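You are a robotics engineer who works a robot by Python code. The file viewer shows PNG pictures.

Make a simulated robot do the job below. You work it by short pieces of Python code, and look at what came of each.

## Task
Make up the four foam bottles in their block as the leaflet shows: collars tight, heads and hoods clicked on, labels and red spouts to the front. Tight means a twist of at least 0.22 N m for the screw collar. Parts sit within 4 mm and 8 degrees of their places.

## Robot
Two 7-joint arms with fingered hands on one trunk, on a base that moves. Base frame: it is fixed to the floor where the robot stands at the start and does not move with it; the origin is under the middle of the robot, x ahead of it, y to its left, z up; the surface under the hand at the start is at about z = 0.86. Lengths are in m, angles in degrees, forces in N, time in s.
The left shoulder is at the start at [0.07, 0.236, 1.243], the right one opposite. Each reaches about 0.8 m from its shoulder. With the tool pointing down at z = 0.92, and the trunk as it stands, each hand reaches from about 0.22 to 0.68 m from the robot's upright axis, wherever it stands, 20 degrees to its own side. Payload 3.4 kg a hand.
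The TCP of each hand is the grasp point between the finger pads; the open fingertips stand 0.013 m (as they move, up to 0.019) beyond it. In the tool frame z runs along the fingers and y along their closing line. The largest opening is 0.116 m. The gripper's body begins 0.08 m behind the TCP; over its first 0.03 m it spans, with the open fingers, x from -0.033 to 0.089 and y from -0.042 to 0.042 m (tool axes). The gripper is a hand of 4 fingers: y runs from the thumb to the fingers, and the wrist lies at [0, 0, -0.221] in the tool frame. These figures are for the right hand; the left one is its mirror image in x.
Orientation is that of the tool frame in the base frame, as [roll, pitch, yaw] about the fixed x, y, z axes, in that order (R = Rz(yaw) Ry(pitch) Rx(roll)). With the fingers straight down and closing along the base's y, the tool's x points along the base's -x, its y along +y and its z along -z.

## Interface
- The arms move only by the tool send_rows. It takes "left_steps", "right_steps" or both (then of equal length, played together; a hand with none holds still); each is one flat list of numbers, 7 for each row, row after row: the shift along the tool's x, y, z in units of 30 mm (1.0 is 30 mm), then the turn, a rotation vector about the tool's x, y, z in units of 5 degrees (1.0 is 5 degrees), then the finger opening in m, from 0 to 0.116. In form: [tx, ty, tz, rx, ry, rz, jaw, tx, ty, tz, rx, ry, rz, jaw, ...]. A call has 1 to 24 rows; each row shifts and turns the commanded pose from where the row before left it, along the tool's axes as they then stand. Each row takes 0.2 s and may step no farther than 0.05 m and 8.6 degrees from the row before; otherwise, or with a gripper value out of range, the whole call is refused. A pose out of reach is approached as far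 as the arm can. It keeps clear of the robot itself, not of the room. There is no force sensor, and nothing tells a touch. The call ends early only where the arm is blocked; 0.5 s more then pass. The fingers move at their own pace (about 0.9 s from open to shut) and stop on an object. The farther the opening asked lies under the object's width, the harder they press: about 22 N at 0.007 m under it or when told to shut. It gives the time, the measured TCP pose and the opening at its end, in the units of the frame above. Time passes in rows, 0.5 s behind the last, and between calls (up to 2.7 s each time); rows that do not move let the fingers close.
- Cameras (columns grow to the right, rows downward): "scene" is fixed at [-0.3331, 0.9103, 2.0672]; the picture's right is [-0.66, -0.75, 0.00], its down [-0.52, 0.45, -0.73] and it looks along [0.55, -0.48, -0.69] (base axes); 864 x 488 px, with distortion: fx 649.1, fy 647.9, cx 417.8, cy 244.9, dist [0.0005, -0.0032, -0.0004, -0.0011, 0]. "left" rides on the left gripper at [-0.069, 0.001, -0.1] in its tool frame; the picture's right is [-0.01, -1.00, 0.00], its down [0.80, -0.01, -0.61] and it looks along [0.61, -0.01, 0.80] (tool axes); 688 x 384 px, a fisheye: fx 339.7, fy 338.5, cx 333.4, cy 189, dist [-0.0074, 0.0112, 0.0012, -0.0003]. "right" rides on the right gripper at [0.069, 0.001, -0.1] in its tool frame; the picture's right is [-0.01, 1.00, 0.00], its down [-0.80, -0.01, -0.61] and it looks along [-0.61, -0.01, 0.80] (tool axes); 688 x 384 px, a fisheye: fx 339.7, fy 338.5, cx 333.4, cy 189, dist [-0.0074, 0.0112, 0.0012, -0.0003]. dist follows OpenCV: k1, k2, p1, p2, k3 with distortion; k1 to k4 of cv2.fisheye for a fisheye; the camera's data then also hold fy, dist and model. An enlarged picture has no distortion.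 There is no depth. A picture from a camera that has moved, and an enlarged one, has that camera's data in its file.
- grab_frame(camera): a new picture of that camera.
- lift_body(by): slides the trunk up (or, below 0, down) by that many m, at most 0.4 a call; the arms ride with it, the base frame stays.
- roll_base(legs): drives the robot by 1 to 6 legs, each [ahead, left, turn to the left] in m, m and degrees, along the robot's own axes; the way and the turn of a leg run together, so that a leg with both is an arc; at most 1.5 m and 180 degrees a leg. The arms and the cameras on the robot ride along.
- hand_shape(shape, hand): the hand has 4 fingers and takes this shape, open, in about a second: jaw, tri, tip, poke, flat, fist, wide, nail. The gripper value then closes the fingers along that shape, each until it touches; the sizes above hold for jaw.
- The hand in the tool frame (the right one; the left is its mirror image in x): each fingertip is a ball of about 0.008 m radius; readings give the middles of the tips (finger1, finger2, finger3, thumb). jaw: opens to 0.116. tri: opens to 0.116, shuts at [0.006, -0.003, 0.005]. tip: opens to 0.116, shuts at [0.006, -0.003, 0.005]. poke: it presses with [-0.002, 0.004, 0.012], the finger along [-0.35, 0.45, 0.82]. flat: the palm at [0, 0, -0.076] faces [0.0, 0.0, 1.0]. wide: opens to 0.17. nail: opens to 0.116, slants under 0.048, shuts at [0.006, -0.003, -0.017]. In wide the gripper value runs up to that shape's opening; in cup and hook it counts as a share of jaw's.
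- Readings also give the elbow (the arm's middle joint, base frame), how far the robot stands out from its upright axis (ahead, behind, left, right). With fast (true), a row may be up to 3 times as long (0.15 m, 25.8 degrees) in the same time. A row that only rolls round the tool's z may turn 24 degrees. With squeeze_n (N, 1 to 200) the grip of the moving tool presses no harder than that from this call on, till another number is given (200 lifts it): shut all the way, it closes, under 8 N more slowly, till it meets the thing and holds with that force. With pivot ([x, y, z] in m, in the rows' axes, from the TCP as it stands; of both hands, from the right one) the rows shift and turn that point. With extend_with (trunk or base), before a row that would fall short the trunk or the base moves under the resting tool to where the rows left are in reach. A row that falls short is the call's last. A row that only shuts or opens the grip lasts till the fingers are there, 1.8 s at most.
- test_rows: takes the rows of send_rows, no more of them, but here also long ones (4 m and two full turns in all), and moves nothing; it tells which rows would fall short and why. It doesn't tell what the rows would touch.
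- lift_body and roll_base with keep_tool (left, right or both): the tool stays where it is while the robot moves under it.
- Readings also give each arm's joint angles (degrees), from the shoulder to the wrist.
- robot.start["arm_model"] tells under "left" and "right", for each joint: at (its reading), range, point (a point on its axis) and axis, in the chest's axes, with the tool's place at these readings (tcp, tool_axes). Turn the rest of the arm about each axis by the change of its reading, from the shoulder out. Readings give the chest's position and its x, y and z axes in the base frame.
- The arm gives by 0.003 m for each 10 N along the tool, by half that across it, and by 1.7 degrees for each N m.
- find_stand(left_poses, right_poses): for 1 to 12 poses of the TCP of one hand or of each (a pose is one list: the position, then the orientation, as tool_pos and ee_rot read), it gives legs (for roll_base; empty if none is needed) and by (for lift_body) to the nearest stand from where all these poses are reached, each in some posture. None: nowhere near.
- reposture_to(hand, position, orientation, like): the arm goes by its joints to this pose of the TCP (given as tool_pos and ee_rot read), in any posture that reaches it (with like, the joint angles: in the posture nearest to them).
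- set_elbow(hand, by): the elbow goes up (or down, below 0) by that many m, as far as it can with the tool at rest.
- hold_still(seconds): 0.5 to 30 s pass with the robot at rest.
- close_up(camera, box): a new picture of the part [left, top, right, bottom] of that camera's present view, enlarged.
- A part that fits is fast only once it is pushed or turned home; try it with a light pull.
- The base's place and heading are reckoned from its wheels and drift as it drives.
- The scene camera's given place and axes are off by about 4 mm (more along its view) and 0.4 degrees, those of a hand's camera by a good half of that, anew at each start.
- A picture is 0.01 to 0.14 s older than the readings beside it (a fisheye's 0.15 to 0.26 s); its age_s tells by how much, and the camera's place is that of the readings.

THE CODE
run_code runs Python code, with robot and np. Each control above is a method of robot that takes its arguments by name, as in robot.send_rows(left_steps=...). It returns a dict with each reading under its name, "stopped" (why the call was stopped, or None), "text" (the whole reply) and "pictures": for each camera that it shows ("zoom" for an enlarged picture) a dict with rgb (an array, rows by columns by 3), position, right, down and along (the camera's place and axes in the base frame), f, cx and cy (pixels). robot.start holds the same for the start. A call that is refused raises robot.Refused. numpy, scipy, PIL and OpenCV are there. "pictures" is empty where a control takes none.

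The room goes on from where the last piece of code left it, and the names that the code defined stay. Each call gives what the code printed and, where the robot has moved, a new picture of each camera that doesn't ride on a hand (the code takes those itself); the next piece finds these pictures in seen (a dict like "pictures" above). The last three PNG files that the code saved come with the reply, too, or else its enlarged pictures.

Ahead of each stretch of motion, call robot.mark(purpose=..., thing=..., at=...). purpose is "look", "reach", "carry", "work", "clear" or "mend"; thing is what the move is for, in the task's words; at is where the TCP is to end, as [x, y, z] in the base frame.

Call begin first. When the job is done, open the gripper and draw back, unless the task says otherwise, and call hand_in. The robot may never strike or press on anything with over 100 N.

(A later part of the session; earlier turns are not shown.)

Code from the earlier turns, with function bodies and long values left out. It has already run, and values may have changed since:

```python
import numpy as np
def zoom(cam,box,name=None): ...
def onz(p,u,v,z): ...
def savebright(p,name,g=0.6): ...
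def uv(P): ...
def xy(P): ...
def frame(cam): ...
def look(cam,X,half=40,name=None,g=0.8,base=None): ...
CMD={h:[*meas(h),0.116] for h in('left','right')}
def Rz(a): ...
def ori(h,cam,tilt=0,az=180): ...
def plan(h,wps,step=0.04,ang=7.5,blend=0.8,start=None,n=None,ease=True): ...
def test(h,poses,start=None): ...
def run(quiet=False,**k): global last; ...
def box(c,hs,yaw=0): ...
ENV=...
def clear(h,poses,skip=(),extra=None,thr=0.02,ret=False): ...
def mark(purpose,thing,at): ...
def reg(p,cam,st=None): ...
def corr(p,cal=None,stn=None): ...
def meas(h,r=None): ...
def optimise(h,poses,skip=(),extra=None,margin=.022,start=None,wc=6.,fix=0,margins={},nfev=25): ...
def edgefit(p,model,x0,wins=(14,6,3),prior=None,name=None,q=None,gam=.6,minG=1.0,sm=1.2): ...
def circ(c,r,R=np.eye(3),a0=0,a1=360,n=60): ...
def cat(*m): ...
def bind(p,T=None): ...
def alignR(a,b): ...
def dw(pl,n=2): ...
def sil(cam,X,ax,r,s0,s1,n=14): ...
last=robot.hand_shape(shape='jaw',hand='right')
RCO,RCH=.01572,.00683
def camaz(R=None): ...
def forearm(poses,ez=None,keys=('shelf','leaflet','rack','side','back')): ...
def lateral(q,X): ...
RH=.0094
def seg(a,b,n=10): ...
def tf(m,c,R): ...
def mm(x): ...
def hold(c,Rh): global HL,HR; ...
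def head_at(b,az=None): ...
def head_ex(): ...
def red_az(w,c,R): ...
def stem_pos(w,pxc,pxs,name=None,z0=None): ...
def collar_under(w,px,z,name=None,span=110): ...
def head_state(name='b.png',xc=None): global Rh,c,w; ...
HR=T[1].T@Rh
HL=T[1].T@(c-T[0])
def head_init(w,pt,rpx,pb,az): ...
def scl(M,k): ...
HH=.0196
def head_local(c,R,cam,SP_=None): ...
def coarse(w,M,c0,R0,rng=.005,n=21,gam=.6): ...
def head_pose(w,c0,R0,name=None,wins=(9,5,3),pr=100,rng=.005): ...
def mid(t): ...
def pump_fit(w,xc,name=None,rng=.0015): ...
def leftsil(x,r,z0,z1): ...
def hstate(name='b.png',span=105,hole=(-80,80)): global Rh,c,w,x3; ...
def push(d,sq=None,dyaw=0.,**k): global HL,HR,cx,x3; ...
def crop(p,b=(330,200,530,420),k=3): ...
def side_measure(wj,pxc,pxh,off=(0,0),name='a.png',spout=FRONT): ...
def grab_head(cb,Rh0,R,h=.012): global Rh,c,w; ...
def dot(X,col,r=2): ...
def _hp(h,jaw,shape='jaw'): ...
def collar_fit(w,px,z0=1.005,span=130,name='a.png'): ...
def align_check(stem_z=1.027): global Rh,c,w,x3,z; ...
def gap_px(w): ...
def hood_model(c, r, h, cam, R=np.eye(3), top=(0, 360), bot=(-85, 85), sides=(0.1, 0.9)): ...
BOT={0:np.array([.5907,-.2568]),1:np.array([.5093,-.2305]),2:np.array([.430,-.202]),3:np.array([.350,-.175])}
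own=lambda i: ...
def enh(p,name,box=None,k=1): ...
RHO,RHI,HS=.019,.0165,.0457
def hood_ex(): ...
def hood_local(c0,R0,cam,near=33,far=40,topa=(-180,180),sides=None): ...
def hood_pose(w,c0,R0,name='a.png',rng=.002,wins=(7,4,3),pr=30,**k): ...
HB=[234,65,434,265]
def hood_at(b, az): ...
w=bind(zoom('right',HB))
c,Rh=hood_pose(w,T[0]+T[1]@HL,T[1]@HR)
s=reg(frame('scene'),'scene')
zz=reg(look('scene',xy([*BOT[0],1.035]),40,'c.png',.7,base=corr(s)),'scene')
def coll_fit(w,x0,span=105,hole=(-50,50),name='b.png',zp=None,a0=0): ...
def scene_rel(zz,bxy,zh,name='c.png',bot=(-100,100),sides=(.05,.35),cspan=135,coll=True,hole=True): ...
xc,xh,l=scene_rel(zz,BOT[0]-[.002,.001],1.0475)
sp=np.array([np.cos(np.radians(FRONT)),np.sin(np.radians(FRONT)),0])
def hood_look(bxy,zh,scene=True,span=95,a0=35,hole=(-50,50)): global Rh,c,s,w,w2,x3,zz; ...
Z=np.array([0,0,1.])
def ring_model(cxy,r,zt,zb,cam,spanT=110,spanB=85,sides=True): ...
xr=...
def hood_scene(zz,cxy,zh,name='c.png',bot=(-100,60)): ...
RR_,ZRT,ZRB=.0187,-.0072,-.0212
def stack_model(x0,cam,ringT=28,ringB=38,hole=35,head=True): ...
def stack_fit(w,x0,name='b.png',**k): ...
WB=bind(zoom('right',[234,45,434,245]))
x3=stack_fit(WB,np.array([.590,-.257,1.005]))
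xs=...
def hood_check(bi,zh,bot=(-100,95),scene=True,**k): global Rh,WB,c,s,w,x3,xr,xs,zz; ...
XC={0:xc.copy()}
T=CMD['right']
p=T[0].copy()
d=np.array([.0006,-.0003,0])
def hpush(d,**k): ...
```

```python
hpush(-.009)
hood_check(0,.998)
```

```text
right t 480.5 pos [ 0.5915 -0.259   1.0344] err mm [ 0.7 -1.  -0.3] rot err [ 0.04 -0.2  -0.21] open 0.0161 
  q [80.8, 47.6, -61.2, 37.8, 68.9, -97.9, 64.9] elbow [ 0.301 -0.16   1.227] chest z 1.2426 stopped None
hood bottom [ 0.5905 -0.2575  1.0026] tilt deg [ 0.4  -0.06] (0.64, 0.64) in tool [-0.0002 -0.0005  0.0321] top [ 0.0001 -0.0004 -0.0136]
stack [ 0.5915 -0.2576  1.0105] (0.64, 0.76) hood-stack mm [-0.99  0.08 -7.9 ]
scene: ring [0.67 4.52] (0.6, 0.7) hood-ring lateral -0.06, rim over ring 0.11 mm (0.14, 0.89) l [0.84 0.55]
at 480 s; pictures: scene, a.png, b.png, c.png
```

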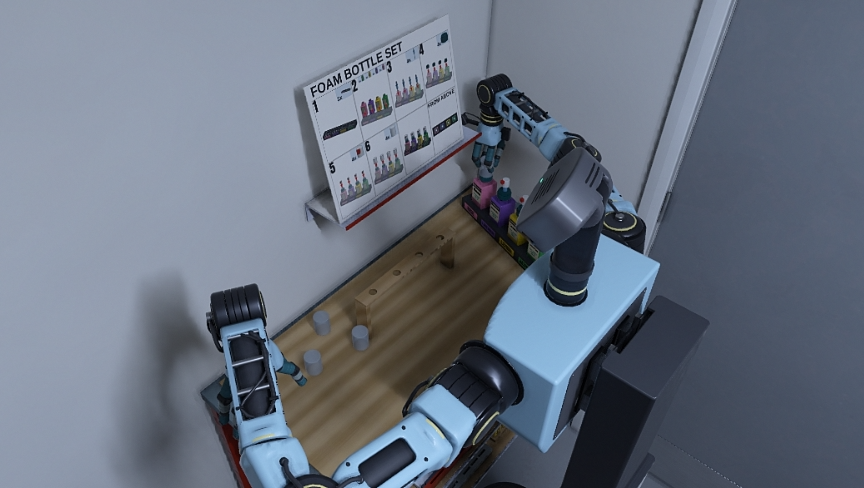

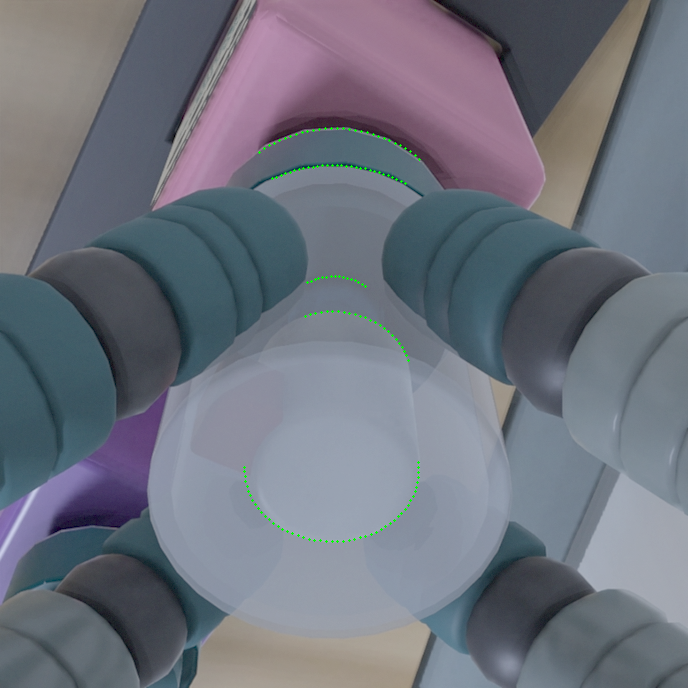

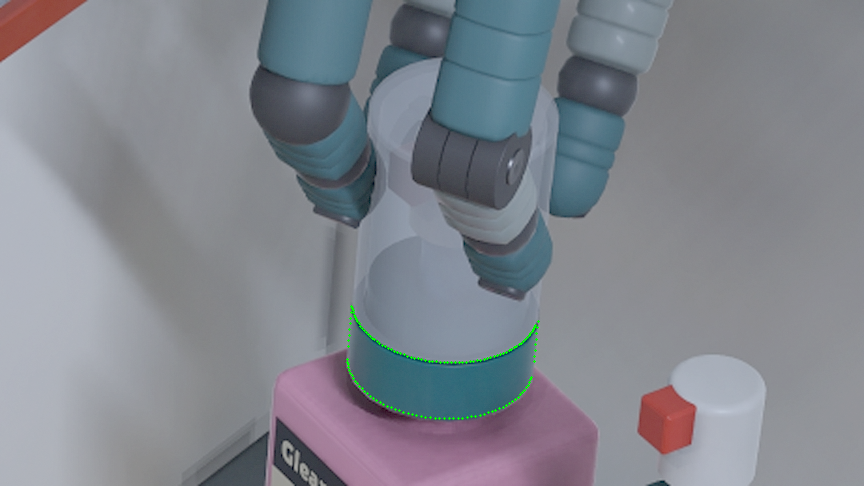

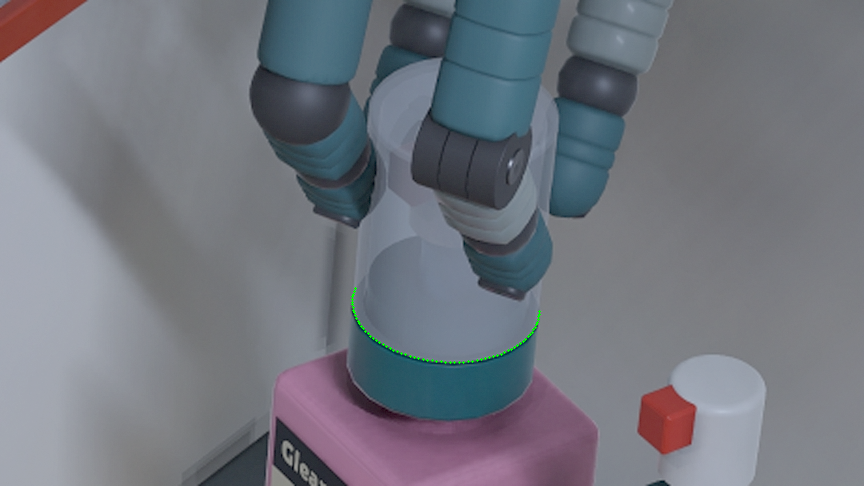

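```python
def hooded(i): ENV['top%d'%i]=box([*BOT[i],1.0215],[.0165,.0165,.0235],-19)
hooded(0)
def pinch_pose(cb,az,tilt,h=.034,px=-.019):
    R=ori('right',az,tilt,az);return np.array(cb)+[0,0,h]-R@[px+.0003,.0002,.0045],R
cb1=np.array([.5157,.3125,.869])
for az,tilt in[(90,10),(100,10),(100,12),(107,12),(100,15),(100,18)]:
    p,R=pinch_pose(cb1,az,tilt);print(az,tilt,p.round(3),end=' ');clear('right',[(p,R,.056),(p+[0,0,.02],R,.056)],skip=('hood1',),thr=.028)
T=CMD['right'];R0=T[1];p0=T[0]+[0,0,-.005]
rel=[(T[0]+[0,0,-.003],R0,0.),(p0,R0,0.),(p0,R0,.04)]
pg,Rg=pinch_pose(cb1,100,14);pa=pg+[-.002,.014,.058]
pl=plan('right',[(p0+[-.001,-.001,.042],R0,.04,.02),([.55,-.268,1.088],R0,.04),([.46,-.255,1.10],ori('right',22),.045),([.41,-.12,1.09],ori('right',48),.05),([.42,.15,1.07],ori('right',85,6,90),.056),([.47,.32,1.03],ori('right',98,12,100),.056),(pa,Rg,.056,.03)],start=rel[-1],step=.045)
pl=optimise('right',pl,start=rel[-1],fix=3,margin=.025,margins={'top0':.012,'back':.015,'shelf':.022});clear('right',pl[1:],thr=.03)
forearm(pl,ez=1.23,keys=('shelf','side','rack','leaflet','top0','top1','top2','top3'))
print(test('right',rel+pl)[:200])
for p in pl: print(p[0].round(3),round(camaz(p[1])),end='; ')
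```

```text
90 10 [0.516 0.332 0.904] clear: {'table': (0.019, 0, [0.019, -0.036, 0.005]), 'rack': (0.0138, 0, [-0.046, 0.0, -0.098]), 'legL': (0.0125, 1, [-0.019, 0.036, 0.005]), 'hood3': (0.0258, 0, [0.019, 0.047, -0.032])}
100 10 [0.512 0.331 0.904] clear: {'table': (0.019, 0, [0.019, -0.036, 0.005]), 'rack': (0.0138, 0, [-0.046, 0.0, -0.098]), 'legL': (0.0173, 0, [-0.046, 0.0, -0.098])}
100 12 [0.512 0.331 0.904] clear: {'table': (0.0177, 0, [0.019, -0.036, 0.005]), 'rack': (0.016, 0, [-0.046, 0.0, -0.098]), 'legL': (0.0182, 0, [-0.019, 0.036, 0.005])}
107 12 [0.51  0.331 0.904] clear: {'table': (0.0177, 0, [0.019, -0.036, 0.005]), 'rack': (0.0161, 0, [-0.046, 0.0, -0.098]), 'legL': (0.0194, 0, [-0.046, 0.0, -0.098])}
100 15 [0.512 0.331 0.903] clear: {'table': (0.0158, 0, [0.019, -0.036, 0.005]), 'rack': (0.0198, 0, [-0.046, 0.0, -0.098]), 'legL': (0.0182, 0, [-0.019, 0.036, 0.005])}
100 18 [0.512 0.331 0.902] clear: {'table': (0.0139, 0, [0.019, -0.036, 0.005]), 'rack': (0.0238, 0, [-0.046, 0.0, -0.098]), 'legL': (0.0182, 0, [-0.019, 0.036, 0.005])}
max step 0.045 7.3 rows 23
clear: {'shelf': (0.0214, 0, [0.019, -0.028, -0.11]), 'back': (0.0168, 0, [0.075, 0.0, -0.103]), 'rack': (0.0244, 19, [-0.019, 0.036, 0.005]), 'legL': (0.0257, 19, [-0.019, 0.036, 0.005]), 'in0': (0.0255, 0, [-0.019, -0.028, 0.005]), 'top0': (0.0076, 0, [0.019, 0.028, 0.005])}
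forearm {'shelf': (0.042, 0), 'side': (0.049, 3), 'rack': (0.166, 22), 'leaflet': (0.045, 1), 'top0': (0.174, 0), 'top1': (0.171, 0), 'top2': (0.163, 0), 'top3': (0.153, 13)} 
 qmin [  47.  -21. -105.   37.   64. -108.   55.] qmax [ 89.  84. -32. 124.  94. -90.  85.] end [  89.  -21. -105.   45.   92.  -90.   55.]
every row is in reach
right fingertips at the last pose, as now bent (base frame): [[0.465, 0.432, 0.953], [0.475, 0.397, 0.964], [0.45, 0.389, 0.962], [0.443, 0.425, 0.954]]
[ 0.591 -0.258  1.039] 12; [ 0.59  -0.259  1.059] 12; [ 0.574 -0.263  1.077] 12; [ 0.535 -0.265  1.089] 14; [ 0.492 -0.26   1.096] 18; [ 0.459 -0.243  1.098] 24; [ 0.442 -0.208  1.096] 31; [ 0.428 -0.17   1.094] 38; [ 0.416 -0.131  1.091] 46; [ 0.411 -0.09   1.088] 52; [ 0.413 -0.046  1.085] 58; [ 0.414 -0.002  1.081] 64; [0.416 0.042 1.078] 70; [0.418 0.087 1.075] 76; [0.42  0.131 1.072] 82; [0.426 0.175 1.066] 87; [0.438 0.217 1.057] 90; [0.45  0.259 1.047] 93; [0.462 0.3   1.038] 97; [0.475 0.328 1.022] 99; [0.489 0.338 0.999] 99; [0.503 0.344 0.974] 100; [0.51  0.345 0.961] 100;
at 480 s; pictures: scene
```

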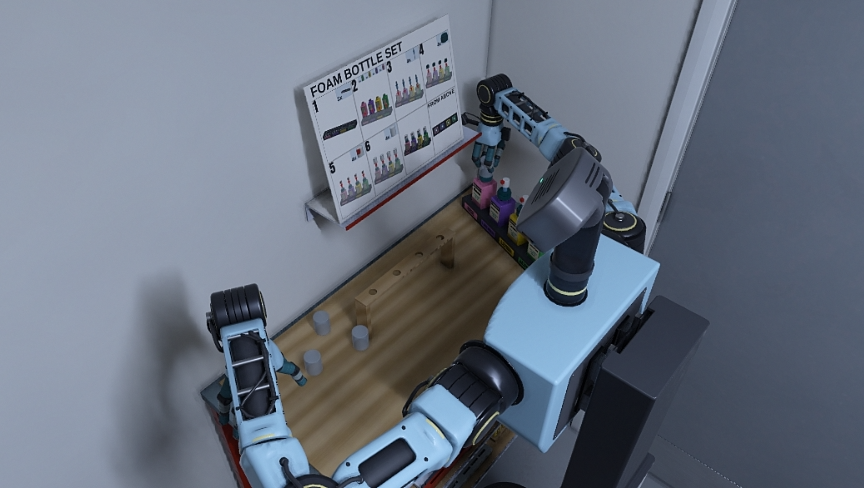

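```python
mark('clear','hood on rose bottle',p0+[0,0,.04])
run(right=rel,quiet=True)
mark('reach','hood',pg)
run(right=dw(pl,2))
FR=frame('right');savebright(FR,'a.png',.7)
s=reg(frame('scene'),'scene')
zz=reg(look('scene',xy([.54,-.24,1.0]),50,'b.png',.7,base=corr(s)),'scene')
```

```text
right t 488.1 pos [0.5122 0.3452 0.9619] err mm [ 2.1 -0.2  1.1] rot err [ 0.08 -0.48  0.01] open 0.0557 
  q [85.2, -17.8, -97.6, 48.7, 82.3, -93.8, 56.6] elbow [0.35  0.132 1.216] chest z 1.2417 stopped None
at 488 s; pictures: scene, a.png, b.png
```

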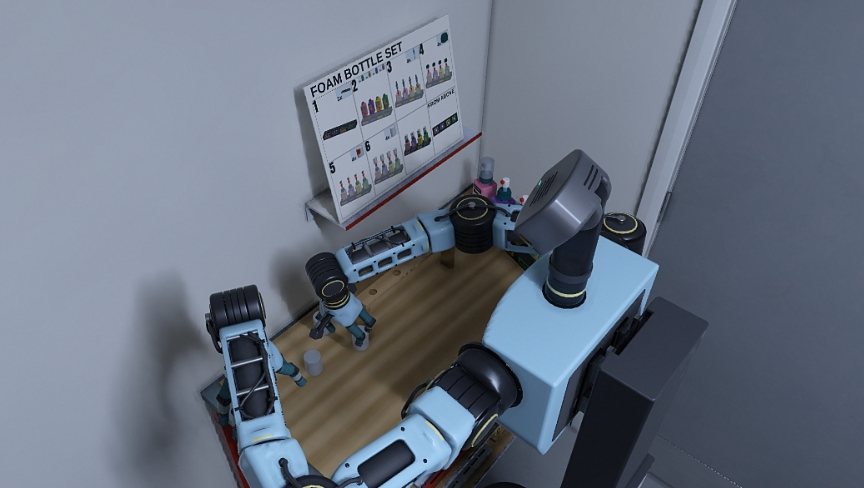

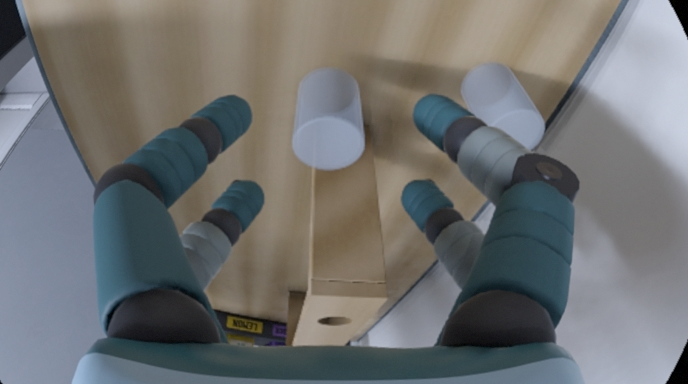

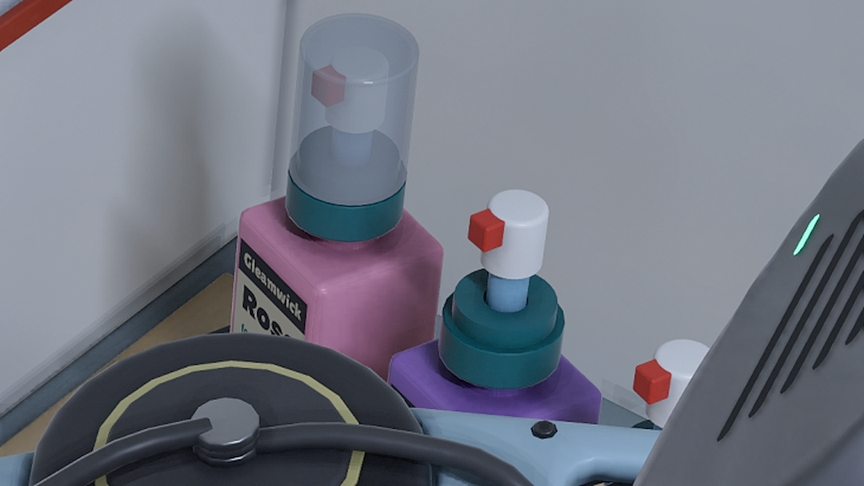

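```python
def hood_find(box_,px,name='a.png',z0=.869):
    w=bind(zoom('right',box_));q=corr(w);cam=uv(q['position']);c0=uv(onz(q,*px,z0+HS));c0[2]=z0
    M=hood_model(np.zeros(3),RHO,HS,cam-c0);c0=coarse(w,M,c0,np.eye(3),.005,21)
    x,ql=edgefit(w,lambda x:tf(M,np.array(x),np.eye(3)),c0,wins=(14,8,4),name=name,minG=.5);print('hood',x,ql);return x,w
cb,w=hood_find([258,50,398,190],(344,450))
q=corr(bind(FR))
for nm,px,z_ in[('rack corner -u',(308,294),.989),('rack corner +u',(387,297),.989),('leg foot +u',(371,126),.869)]: print(nm,uv(onz(q,*px,z_)))
XC[1]=None
q=corr(zz);cam=uv(q['position']);c0=np.array([*(BOT[1]-[.003,0]),1.005]);az=np.degrees(np.arctan2(*(cam-c0)[1::-1]))
Mc=cat(circ([0,0,0],RCO,a0=az-135,a1=az+135,n=90),circ([0,0,0],RCH,a0=az-80,a1=az+80,n=30))
XC[1],ql=edgefit(zz,lambda x:tf(Mc,np.array([x[0],x[1],1.005]),np.eye(3)),coarse(zz,Mc,c0,np.eye(3),.005,41,gam=.5)[:2],wins=(6,4,3),gam=.5,name='b.png',minG=.3);print(XC[1],ql)
```

```text
hood [0.5139 0.3131 0.8703] (1.34, 0.56)
rack corner -u [0.5087 0.2939 0.989 ]
rack corner +u [0.544  0.2951 0.989 ]
leg foot +u [0.5459 0.2906 0.869 ]
[ 0.5058 -0.2278] (0.46, 0.8)
at 488 s; pictures: a.png, b.png
```

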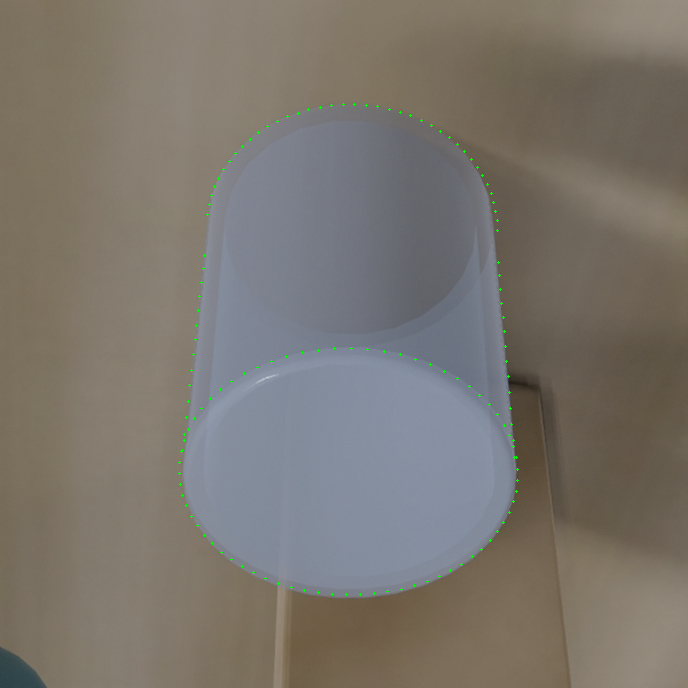

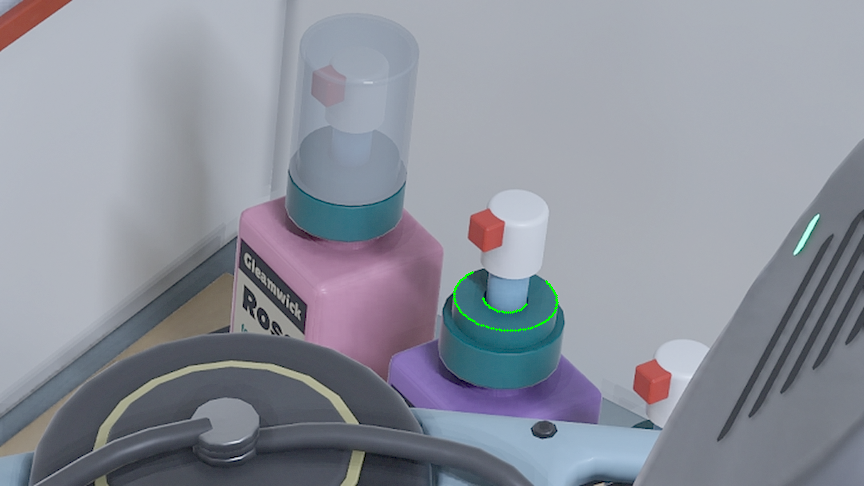

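```python
RHO=.0187;q=corr(w);cam=uv(q['position']);az=np.degrees(np.arctan2(*(cam-cb)[1::-1]))
def mfull(x):
    c_=np.array(x[:3]);return cat(circ(c_,RHO,a0=az-80,a1=az+80,n=50),sil(cam,c_,Z,RHO,.004,.04),circ(c_,x[3],a0=az-65,a1=az+65,n=30),circ(c_,x[3],a0=az+180-50,a1=az+180+50,n=30),circ(c_+[0,0,x[5]],x[4],a0=az+85,a1=az+275,n=70))
x,ql=edgefit(w,mfull,[*cb,.0163,.0187,.0465],wins=(7,4,3),name='a.png',minG=.2);print(x,ql)
```

```text
[0.5138 0.313  0.8697 0.0164 0.0184 0.0475] (0.44, 0.9)
at 488 s; pictures: a.png
```

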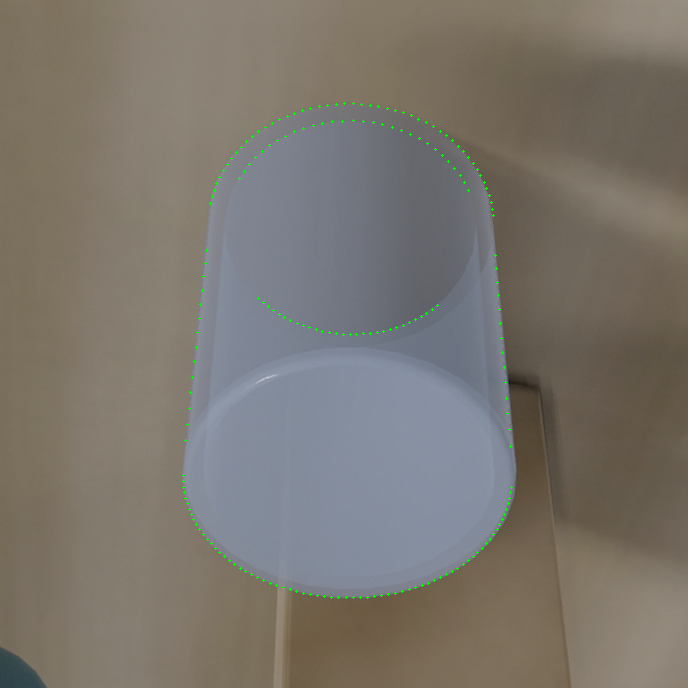

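```python
RHI,RTP,HTP=.0164,.0184,.0475
cb=np.array([.5138,.313,.8695]);pg,Rg=pinch_pose(cb,100,14)
pl=plan('right',[(pg+[0,.003,.028],Rg,.056,.02),(pg,Rg,.052,.015)])
clear('right',pl,skip=('hood1',),thr=.025)
run(right=dw(pl,1))
run(right=[(pg,Rg,.030),(pg,Rg,.030),(pg,Rg,.030)],squeeze_n=20)
print(last['right_fingertips'])
c=cb.copy();Rh=np.eye(3);hold(c,Rh)
HB2=[234,85,434,285];w=bind(zoom('right',HB2));savebright(w,'a.png',.7)
```

```text
clear: {'table': (0.0169, 4, [0.019, -0.034, 0.005]), 'rack': (0.0192, 4, [-0.046, 0.0, -0.098]), 'legL': (0.0177, 4, [-0.019, 0.034, 0.005])}
right t 489.6 pos [0.5131 0.3308 0.9041] err mm [ 2.8 -1.1  0.8] rot err [-0.03 -0.4  -0.01] open 0.0517 
  q [79.1, -16.2, -100.5, 48.2, 78.6, -88.9, 56.3] elbow [0.352 0.124 1.186] chest z 1.2417 stopped None
right t 491.4 pos [0.5129 0.3312 0.9045] err mm [ 2.7 -0.7  1.2] rot err [-0.01 -0.5   0.01] open 0.0302 
  q [79.2, -16.3, -100.5, 48.2, 78.6, -88.9, 56.3] elbow [0.348 0.125 1.19 ] chest z 1.2417 stopped None
[[0.0195, 0.0224, 0.005], [-0.0183, 0.0251, 0.0051], [-0.0192, -0.0246, 0.0053], [0.0176, -0.023, 0.0047]]
at 491 s; pictures: scene, a.png
```

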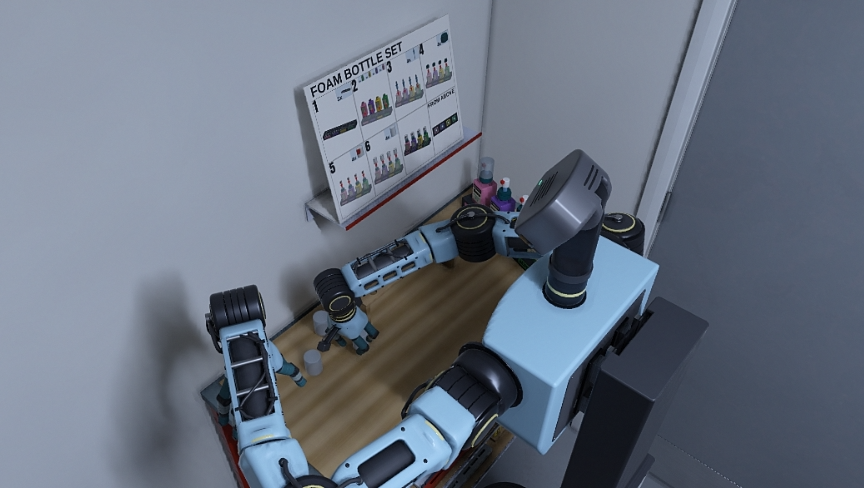

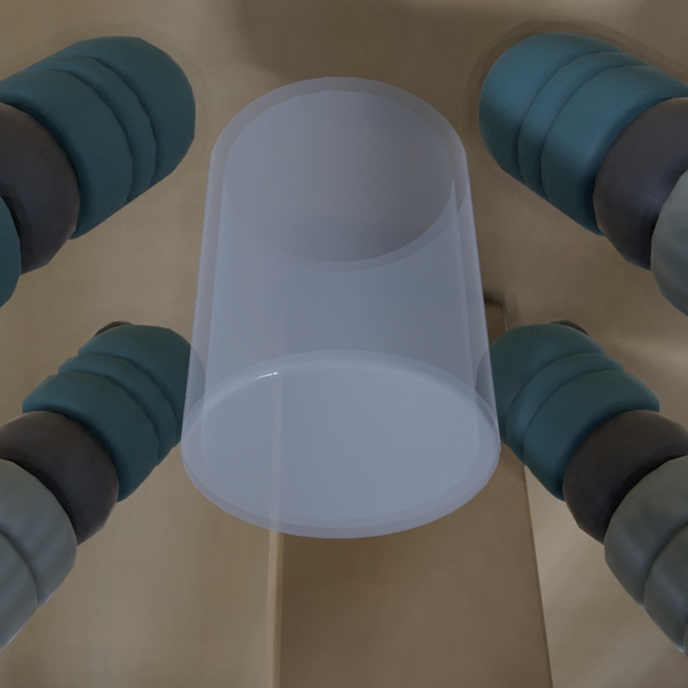

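```python
def hood_local(c0,R0,cam,near=33,far=40,topa=(85,275),sides=None,inner=0):
    d=R0.T@(cam-c0);az=np.degrees(np.arctan2(d[1],d[0]));o=np.zeros(3)
    P=[circ(o,RHO,a0=az-near,a1=az+near,n=40),circ([0,0,HTP],RTP,a0=az+topa[0],a1=az+topa[1],n=70)]
    if far: P.append(circ(o,RHI,a0=az+180-far,a1=az+180+far,n=24))
    if inner: P.append(circ(o,RHI,a0=az-inner,a1=az+inner,n=24))
    if sides: P.append(sil(d,o,np.array([0,0,1.]),RHO,*sides,n=10))
    return cat(*P)
HK=dict(near=80,sides=(.004,.026),inner=60)
w=bind(zoom('right',HB2));c,Rh=hood_pose(w,cb,np.eye(3),**HK);hold(c,Rh)
def hood_at(b,az):
    R=Rz(az)@np.array([[1,0,0],[0,-1,0],[0,0,-1.]]);A=alignR(R@HR[:,2],np.array([0,0,1.]));R=A@R
    return np.array(b)-R@HL,R
ENV.pop('hood1',None);ex=hood_ex();T=CMD['right']
pe,Re=hood_at([*BOT[1],1.047],200)
W=lambda b,az:(*hood_at(b,az),.030)
pl=plan('right',[(T[0]+[-.002,.008,.025],Rg,.030,.02),W([.465,.315,.96],106),W([.43,.22,1.03],124),W([.44,-.02,1.075],165),W([.485,-.19,1.072],196),(pe+[-.004,.008,.010],Re,.030,.03),(pe,Re,.030,.015)],step=.045)
pl=optimise('right',pl,extra=ex,fix=2,margin=.025,margins={'top1':.006,'in1':.006,'table':.01});clear('right',pl[1:],extra=ex,thr=.03)
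forearm(pl,ez=1.22,keys=('shelf','side','leaflet','rack','top0','top1','top2','top3'))
print(test('right',pl)[:300])
for p in pl: print(p[0].round(3),round(camaz(p[1])),end='; ')
```

```text
hood bottom [0.5136 0.3153 0.8693] tilt deg [-1.33  2.29] (0.9, 0.65) in tool [-0.0082  0.0004  0.0371] top [-0.0173 -0.0003 -0.0077]
max step 0.046 7.5 rows 19
clear: {'rack': (0.0242, 1, [-0.025, 0.006, -0.0]), 'legL': (0.0109, 0, [-0.02, -0.002, 0.033]), 'in1': (0.0171, 17, [-0.018, 0.007, 0.033]), 'top1': (0.006, 17, [-0.003, 0.009, 0.03])}
forearm {'shelf': (0.051, 0), 'side': (0.061, 18), 'leaflet': (0.08, 0), 'rack': (0.126, 0), 'top0': (0.244, 18), 'top1': (0.216, 8), 'top2': (0.168, 8), 'top3': (0.145, 8)} 
 qmin [  31.  -20. -116.   46.   80. -112. -105.] qmax [ 88.  82. -12. 130.  98. -82.  63.] end [  48.   81.  -32.   90.   86.  -94. -105.]
every row is in reach
right fingertips at the last pose, as now bent (base frame): [[0.497, -0.154, 1.073], [0.529, -0.135, 1.081], [0.553, -0.179, 1.082], [0.52, -0.194, 1.074]]
[0.51  0.335 0.913] 100; [0.501 0.338 0.937] 101; [0.474 0.338 0.971] 104; [0.451 0.323 1.003] 109; [0.436 0.291 1.028] 115; [0.422 0.256 1.053] 121; [0.417 0.215 1.069] 128; [0.418 0.17  1.077] 135; [0.42  0.124 1.085] 143; [0.421 0.079 1.093] 150; [0.423 0.033 1.101] 157; [ 0.426 -0.012  1.108] 165; [ 0.435 -0.055  1.109] 172; [ 0.446 -0.099  1.108] 180; [ 0.457 -0.142  1.108] -173; [ 0.468 -0.184  1.106] -166; [ 0.482 -0.213  1.098] -162; [ 0.492 -0.231  1.087] -160; [ 0.495 -0.236  1.082] -160;
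at 491 s; pictures: scene, a.png
```

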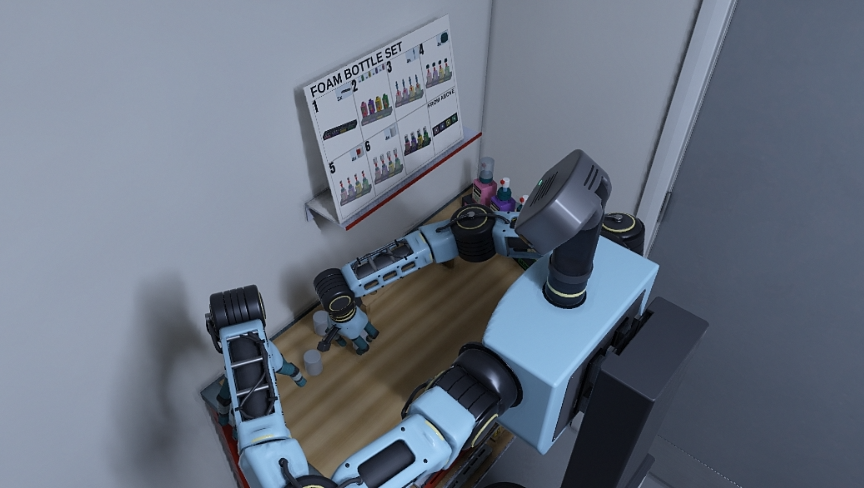

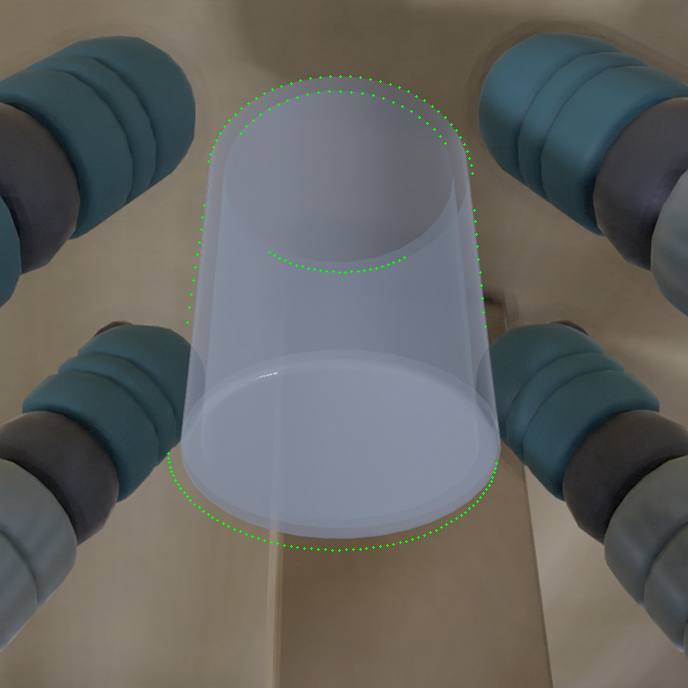

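```python
c,Rh=hood_pose(w,cb,np.eye(3),wins=(16,10,5),near=80,far=0,sides=(.004,.026),pr=100,rng=.004)
c,Rh=hood_pose(w,c,Rh,wins=(4,3),rng=.0002,**HK)
```

```text
hood bottom [0.5137 0.3136 0.8664] tilt deg [0.28 0.92] (0.26, 0.96) in tool [-0.0092  0.0002  0.0403] top [-0.0196  0.0006 -0.0042]
hood bottom [0.5137 0.3137 0.8663] tilt deg [0.42 0.07] (0.21, 0.98) in tool [-0.009   0.0002  0.0404] top [-0.0201  0.0006 -0.0039]
at 491 s; pictures: a.png
```

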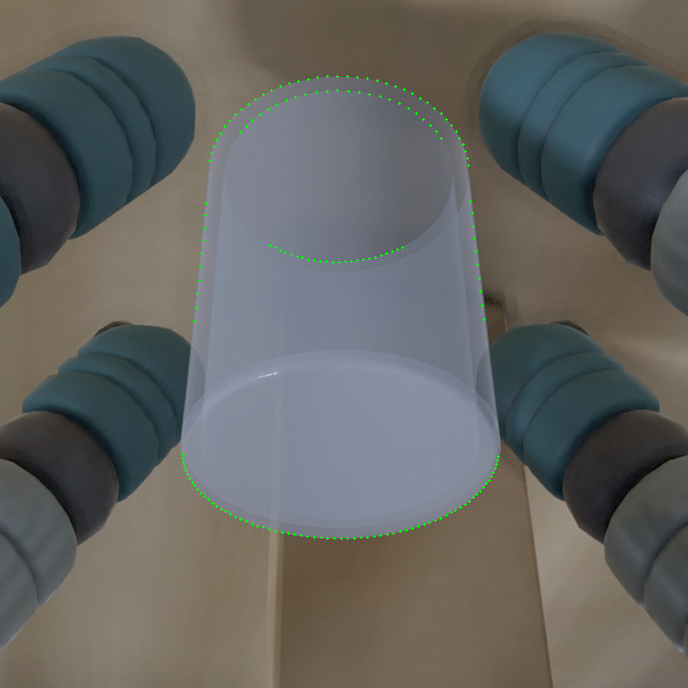

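```python
hold(c,Rh);ex=hood_ex();T=CMD['right']
pe,Re=hood_at([*BOT[1],1.047],200)
pl=plan('right',[(T[0]+[-.002,.008,.025],Rg,.030,.02),W([.465,.315,.96],106),W([.43,.22,1.03],124),W([.44,-.02,1.075],165),W([.485,-.19,1.072],196),(pe+[-.004,.008,.010],Re,.030,.03),(pe,Re,.030,.015)],step=.045)
pl=optimise('right',pl,extra=ex,fix=2,margin=.025,margins={'top1':.006,'in1':.006,'table':.01});clear('right',pl[1:],extra=ex,thr=.03)
t_=test('right',pl);assert t_.startswith('every'),t_
mark('carry','hood to lavender bottle',pe)
run(right=dw(pl,2))
T=CMD['right'];w=bind(zoom('right',HB2));c,Rh=hood_pose(w,T[0]+T[1]@HL,T[1]@HR,wins=(12,6,3),**HK);print(last['right_fingertips'])
WB=bind(zoom('right',[254,20,414,180]));savebright(WB,'b.png',.6)
s=reg(frame('scene'),'scene');zz=reg(look('scene',xy([*BOT[1],1.035]),40,'c.png',.7,base=corr(s)),'scene')
```

```text
max step 0.045 7.2 rows 20
clear: {'table': (0.0279, 0, [-0.012, 0.011, 0.035]), 'rack': (0.0245, 1, [-0.027, 0.007, 0.004]), 'legL': (0.0091, 0, [-0.021, -0.002, 0.037]), 'in1': (0.0171, 18, [-0.019, 0.007, 0.037]), 'top1': (0.006, 18, [-0.004, 0.009, 0.033])}
right t 497.0 pos [ 0.4915 -0.2363  1.0859] err mm [-0.6  1.   1.9] rot err [-0.1  -0.13 -0.19] open 0.0302 
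  q [91.2, 86.9, -81.2, 91.3, 94.5, -86.4, -105.6] elbow [ 0.143 -0.25   1.248] chest z 1.2438 stopped None
hood bottom [ 0.5097 -0.2305  1.0473] tilt deg [-0.14  0.24] (0.22, 0.83) in tool [-0.0094  0.0001  0.0402] top [-0.0204  0.0007 -0.0041]
[[0.0195, 0.0224, 0.005], [-0.0191, 0.0233, 0.0049], [-0.0182, -0.0236, 0.0051], [0.0176, -0.023, 0.0047]]
at 497 s; pictures: scene, a.png, b.png, c.png
```

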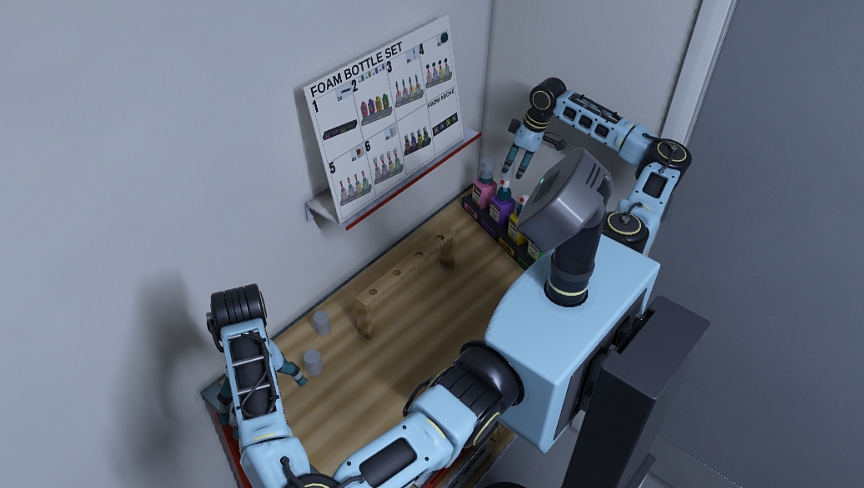

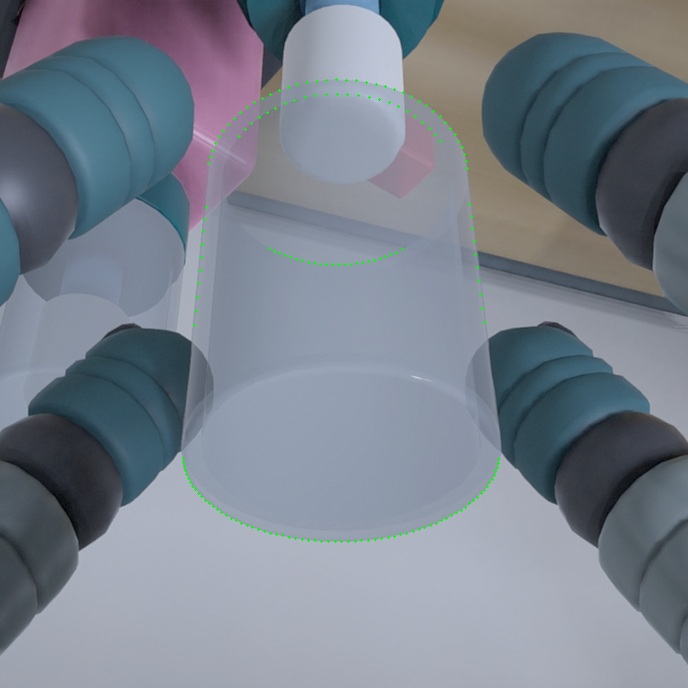

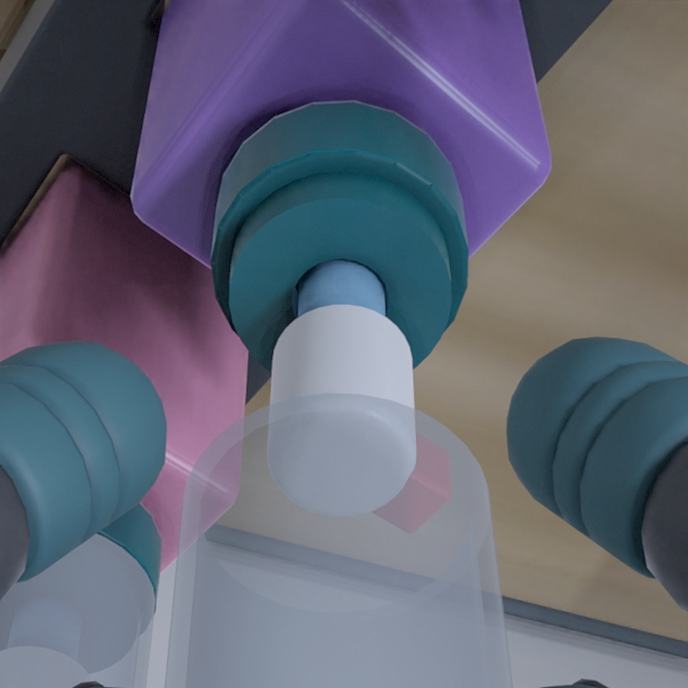

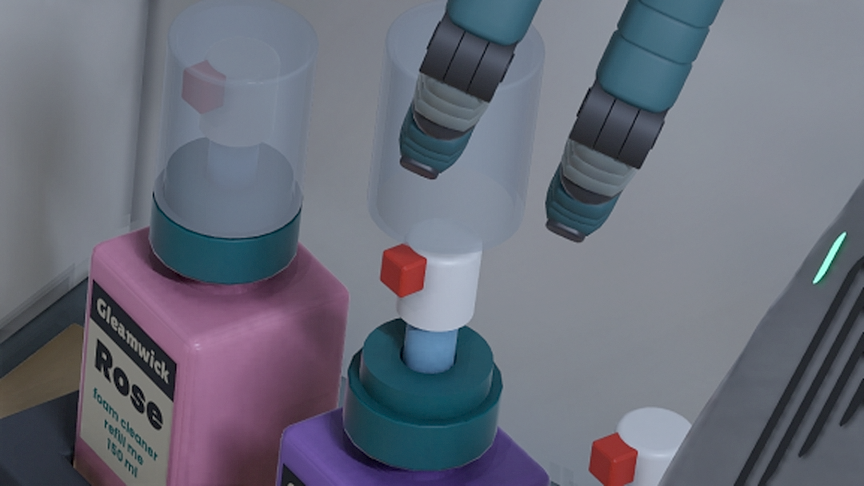

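```python
def stack_model(x0,cam,ringT=28,ringB=38,hole=35,head=True,top=0,hb=(-70,25),ht=(85,285)):
    az=np.degrees(np.arctan2(*(cam-x0)[1::-1]));P=[]
    if ringT: P.append(circ([0,0,ZRT],RR_-.0002,a0=az-ringT,a1=az+ringT,n=max(30,ringT//2)))
    if ringB: P.append(circ([0,0,ZRB],RR_-.0002,a0=az-ringB,a1=az+ringB,n=30))
    if hole: P.append(circ([0,0,0],RCH,a0=az-hole,a1=az+hole,n=16))
    if top: P.append(circ([0,0,0],RCO,a0=az-top,a1=az+top,n=60))
    if head: P+=[circ([0,0,.0145],RH,a0=az+hb[0],a1=az+hb[1],n=24),circ([0,0,.0145+HH-.0008],RH-.0002,a0=az+ht[0],a1=az+ht[1],n=50)]
    return cat(*P)
x3=stack_fit(WB,np.array([*BOT[1],1.004]),name='a.png',ringT=110,ringB=75,hole=60,top=110,hb=(-75,75),ht=(90,200))
def scene_off(zz,bi,zh,bot=(-100,95),spanT=80):
    q=corr(zz);cam=uv(q['position']);c0=np.array([*XC[bi],1.005]);l=lateral(q,c0);az=np.degrees(np.arctan2(*(cam-c0)[1::-1]))
    xr,ql=edgefit(zz,lambda x:ring_model(XC[bi]+x[0]*l,RR_,1.005+ZRT+x[1],1.005+ZRB+x[1],cam,spanT=spanT),[0,0],wins=(12,5,3),gam=.5,name='b.png',minG=.3)
    h0=np.array([*(XC[bi]+xr[0]*l),zh+xr[1]]);Mh=cat(circ([0,0,0],RR_,a0=az+bot[0],a1=az+bot[1],n=70),sil(cam-h0,np.zeros(3),Z,RHO,.001,.014,n=12))
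    h1=coarse(zz,Mh,h0,np.eye(3),.004,33);dd=(h1-h0)[:2]
    xs,q2=edgefit(zz,lambda x:tf(Mh,np.array([*(XC[bi]+x[0]*l),x[1]]),np.eye(3)),[xr[0]+dd@l,h0[2]+dd@[l[1],-l[0]]*.85],wins=(6,4,3),name='c.png',minG=.2)
    print('scene: ring',(xr*1e3).round(2),ql,'hood-ring lateral %.2f, rim over ring %.2f mm'%((xs[0]-xr[0])*1e3,(xs[1]-1.005-ZRT-xr[1])*1e3),q2,'l',l.round(2));return xs[0]-xr[0],l
def both(ds,l):
    lh=lateral(corr(w),c);dh=(c-x3)[:2]@lh;d=np.linalg.solve(np.array([l,lh]),[ds,dh]);print('hand lateral %.2f'%(dh*1e3),lh.round(2),'-> hood-collar',(d*1e3).round(2));return np.array([*d,0])
ds,l=scene_off(zz,1,1.049);d=both(ds,l)
```

```text
stack [ 0.5072 -0.2306  1.006 ] (0.73, 0.8) hood-stack mm [ 2.49  0.13 41.33]
scene: ring [0.22 0.48] (0.56, 0.88) hood-ring lateral -0.05, rim over ring 52.09 mm (0.38, 0.82) l [0.86 0.52]
hand lateral -0.72 [-0.34  0.94] -> hood-collar [ 0.33 -0.65]
at 497 s; pictures: a.png, b.png, c.png
```

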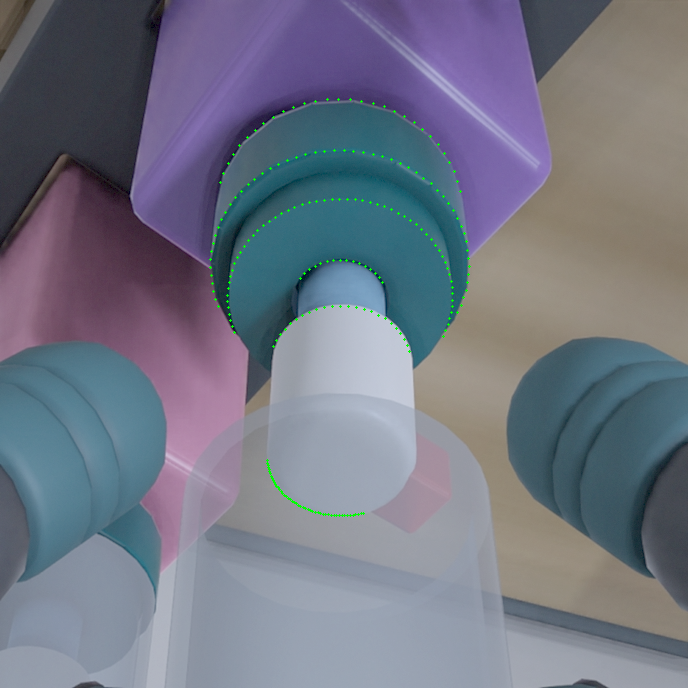

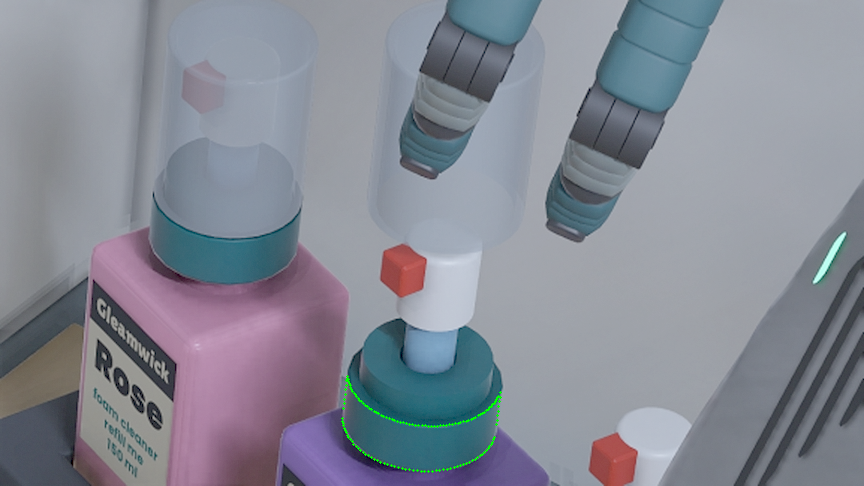

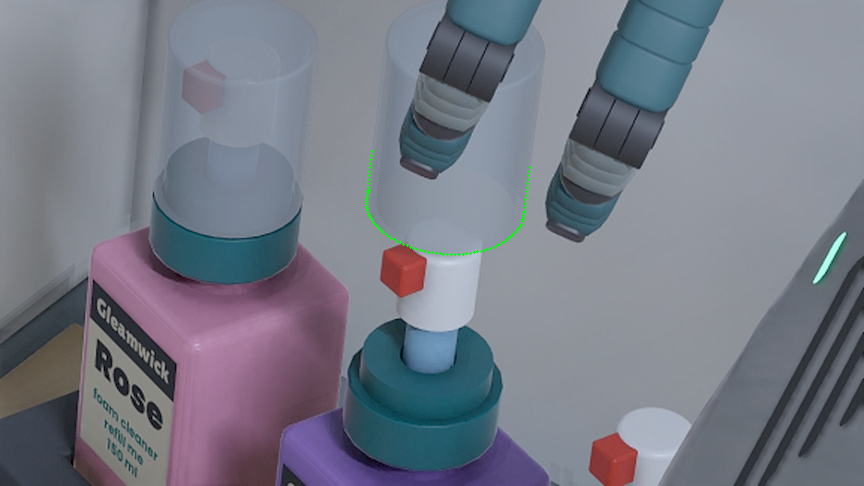

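```python
T=CMD['right'];p=T[0].copy();J=.024
pl=plan('right',[(p-d+.0012*sp+[0,0,-.005],None,J,.005),(p-d+.0012*sp+[0,0,-.024],None,J,.006),(p-d+[0,0,-.040],None,J,.006)],blend=.3)
run(right=dw(pl,2),squeeze_n=20);print(last['right_fingertips'])
def hood_check2(bi,zh,zs,hb=HB2,sb=[244,50,424,230],scene=True,sk={},**k):
    global w,WB,c,Rh,x3,zz,s,d
    T=CMD['right'];w=bind(zoom('right',hb));c,Rh=hood_pose(w,T[0]+T[1]@HL,T[1]@HR,name='d.png',wins=(9,5,3),**HK)
    WB=bind(zoom('right',sb));x3=stack_fit(WB,np.array([x3[0],x3[1],zs]),name='a.png',**k)
    if scene:
        s=reg(frame('scene'),'scene');zz=reg(look('scene',xy([*BOT[bi],1.015]),32,None,.7,base=corr(s)),'scene')
        ds,l=scene_off(zz,bi,zh,**sk);d=both(ds,l)
SK=dict(ringT=70,ringB=70,hole=50,hb=(-75,75),ht=(90,200))
hood_check2(1,1.009,1.006,**SK)
```

```text
right t 499.6 pos [ 0.4923 -0.2379  1.0431] err mm [ 0.6 -1.2 -0.9] rot err [-0.1  -0.13 -0.19] open 0.0252 
  q [86.6, 88.1, -83.7, 92.4, 94.3, -79.3, -106.3] elbow [ 0.134 -0.249  1.245] chest z 1.2438 stopped None
[[0.019, 0.0199, 0.0045], [-0.0191, 0.0233, 0.0049], [-0.0187, -0.0235, 0.0041], [0.0173, -0.0201, 0.0041]]
Traceback (most recent call last):
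  File "code284", line 12, in <module>
    hood_check2(1,1.009,1.006,**SK)
    ~~~~~~~~~~~^^^^^^^^^^^^^^^^^^^^
  File "code284", line 6, in hood_check2
    T=CMD['right'];w=bind(zoom('right',hb));c,Rh=hood_pose(w,T[0]+T[1]@HL,T[1]@HR,name='d.png',wins=(9,5,3),**HK)
                          ~~~~^^^^^^^^^^^^
  File "code2", line 2, in zoom
    r=robot.close_up(camera=cam,box=[int(b) for b in box]); p=r['pictures']['zoom']
Refused: box must be a list of 4 entries
at 500 s; pictures: scene
```

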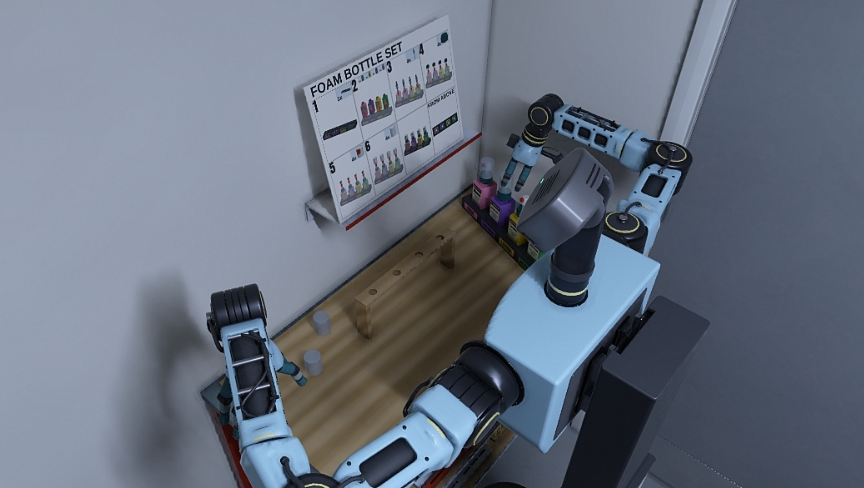

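```python
def hood_check2(bi,zh,zs,hbox=HB2,sb=[244,50,424,230],scene=True,sk={},**k):
    global w,WB,c,Rh,x3,zz,s,d
    T=CMD['right'];w=bind(zoom('right',hbox));c,Rh=hood_pose(w,T[0]+T[1]@HL,T[1]@HR,name='d.png',wins=(9,5,3),**HK)
    WB=bind(zoom('right',sb));x3=stack_fit(WB,np.array([x3[0],x3[1],zs]),name='a.png',**k)
    if scene:
        s=reg(frame('scene'),'scene');zz=reg(look('scene',xy([*BOT[bi],1.015]),32,None,.7,base=corr(s)),'scene')
        ds,l=scene_off(zz,bi,zh,**sk);d=both(ds,l)
hood_check2(1,1.007,1.008,**SK)
```

```text
hood bottom [ 0.5093 -0.2294  1.0065] tilt deg [-0.14 -0.14] (0.29, 0.76) in tool [-0.0093  0.0006  0.041 ] top [-0.0203  0.0008 -0.0034]
stack [ 0.5076 -0.2289  1.0076] (0.91, 0.68) hood-stack mm [ 1.63 -0.48 -1.02]
scene: ring [0.05 0.28] (0.62, 0.84) hood-ring lateral -1.09, rim over ring 9.52 mm (0.27, 0.7) l [0.86 0.52]
hand lateral -1.01 [-0.34  0.94] -> hood-collar [-0.51 -1.26]
at 500 s; pictures: a.png, b.png, c.png
```

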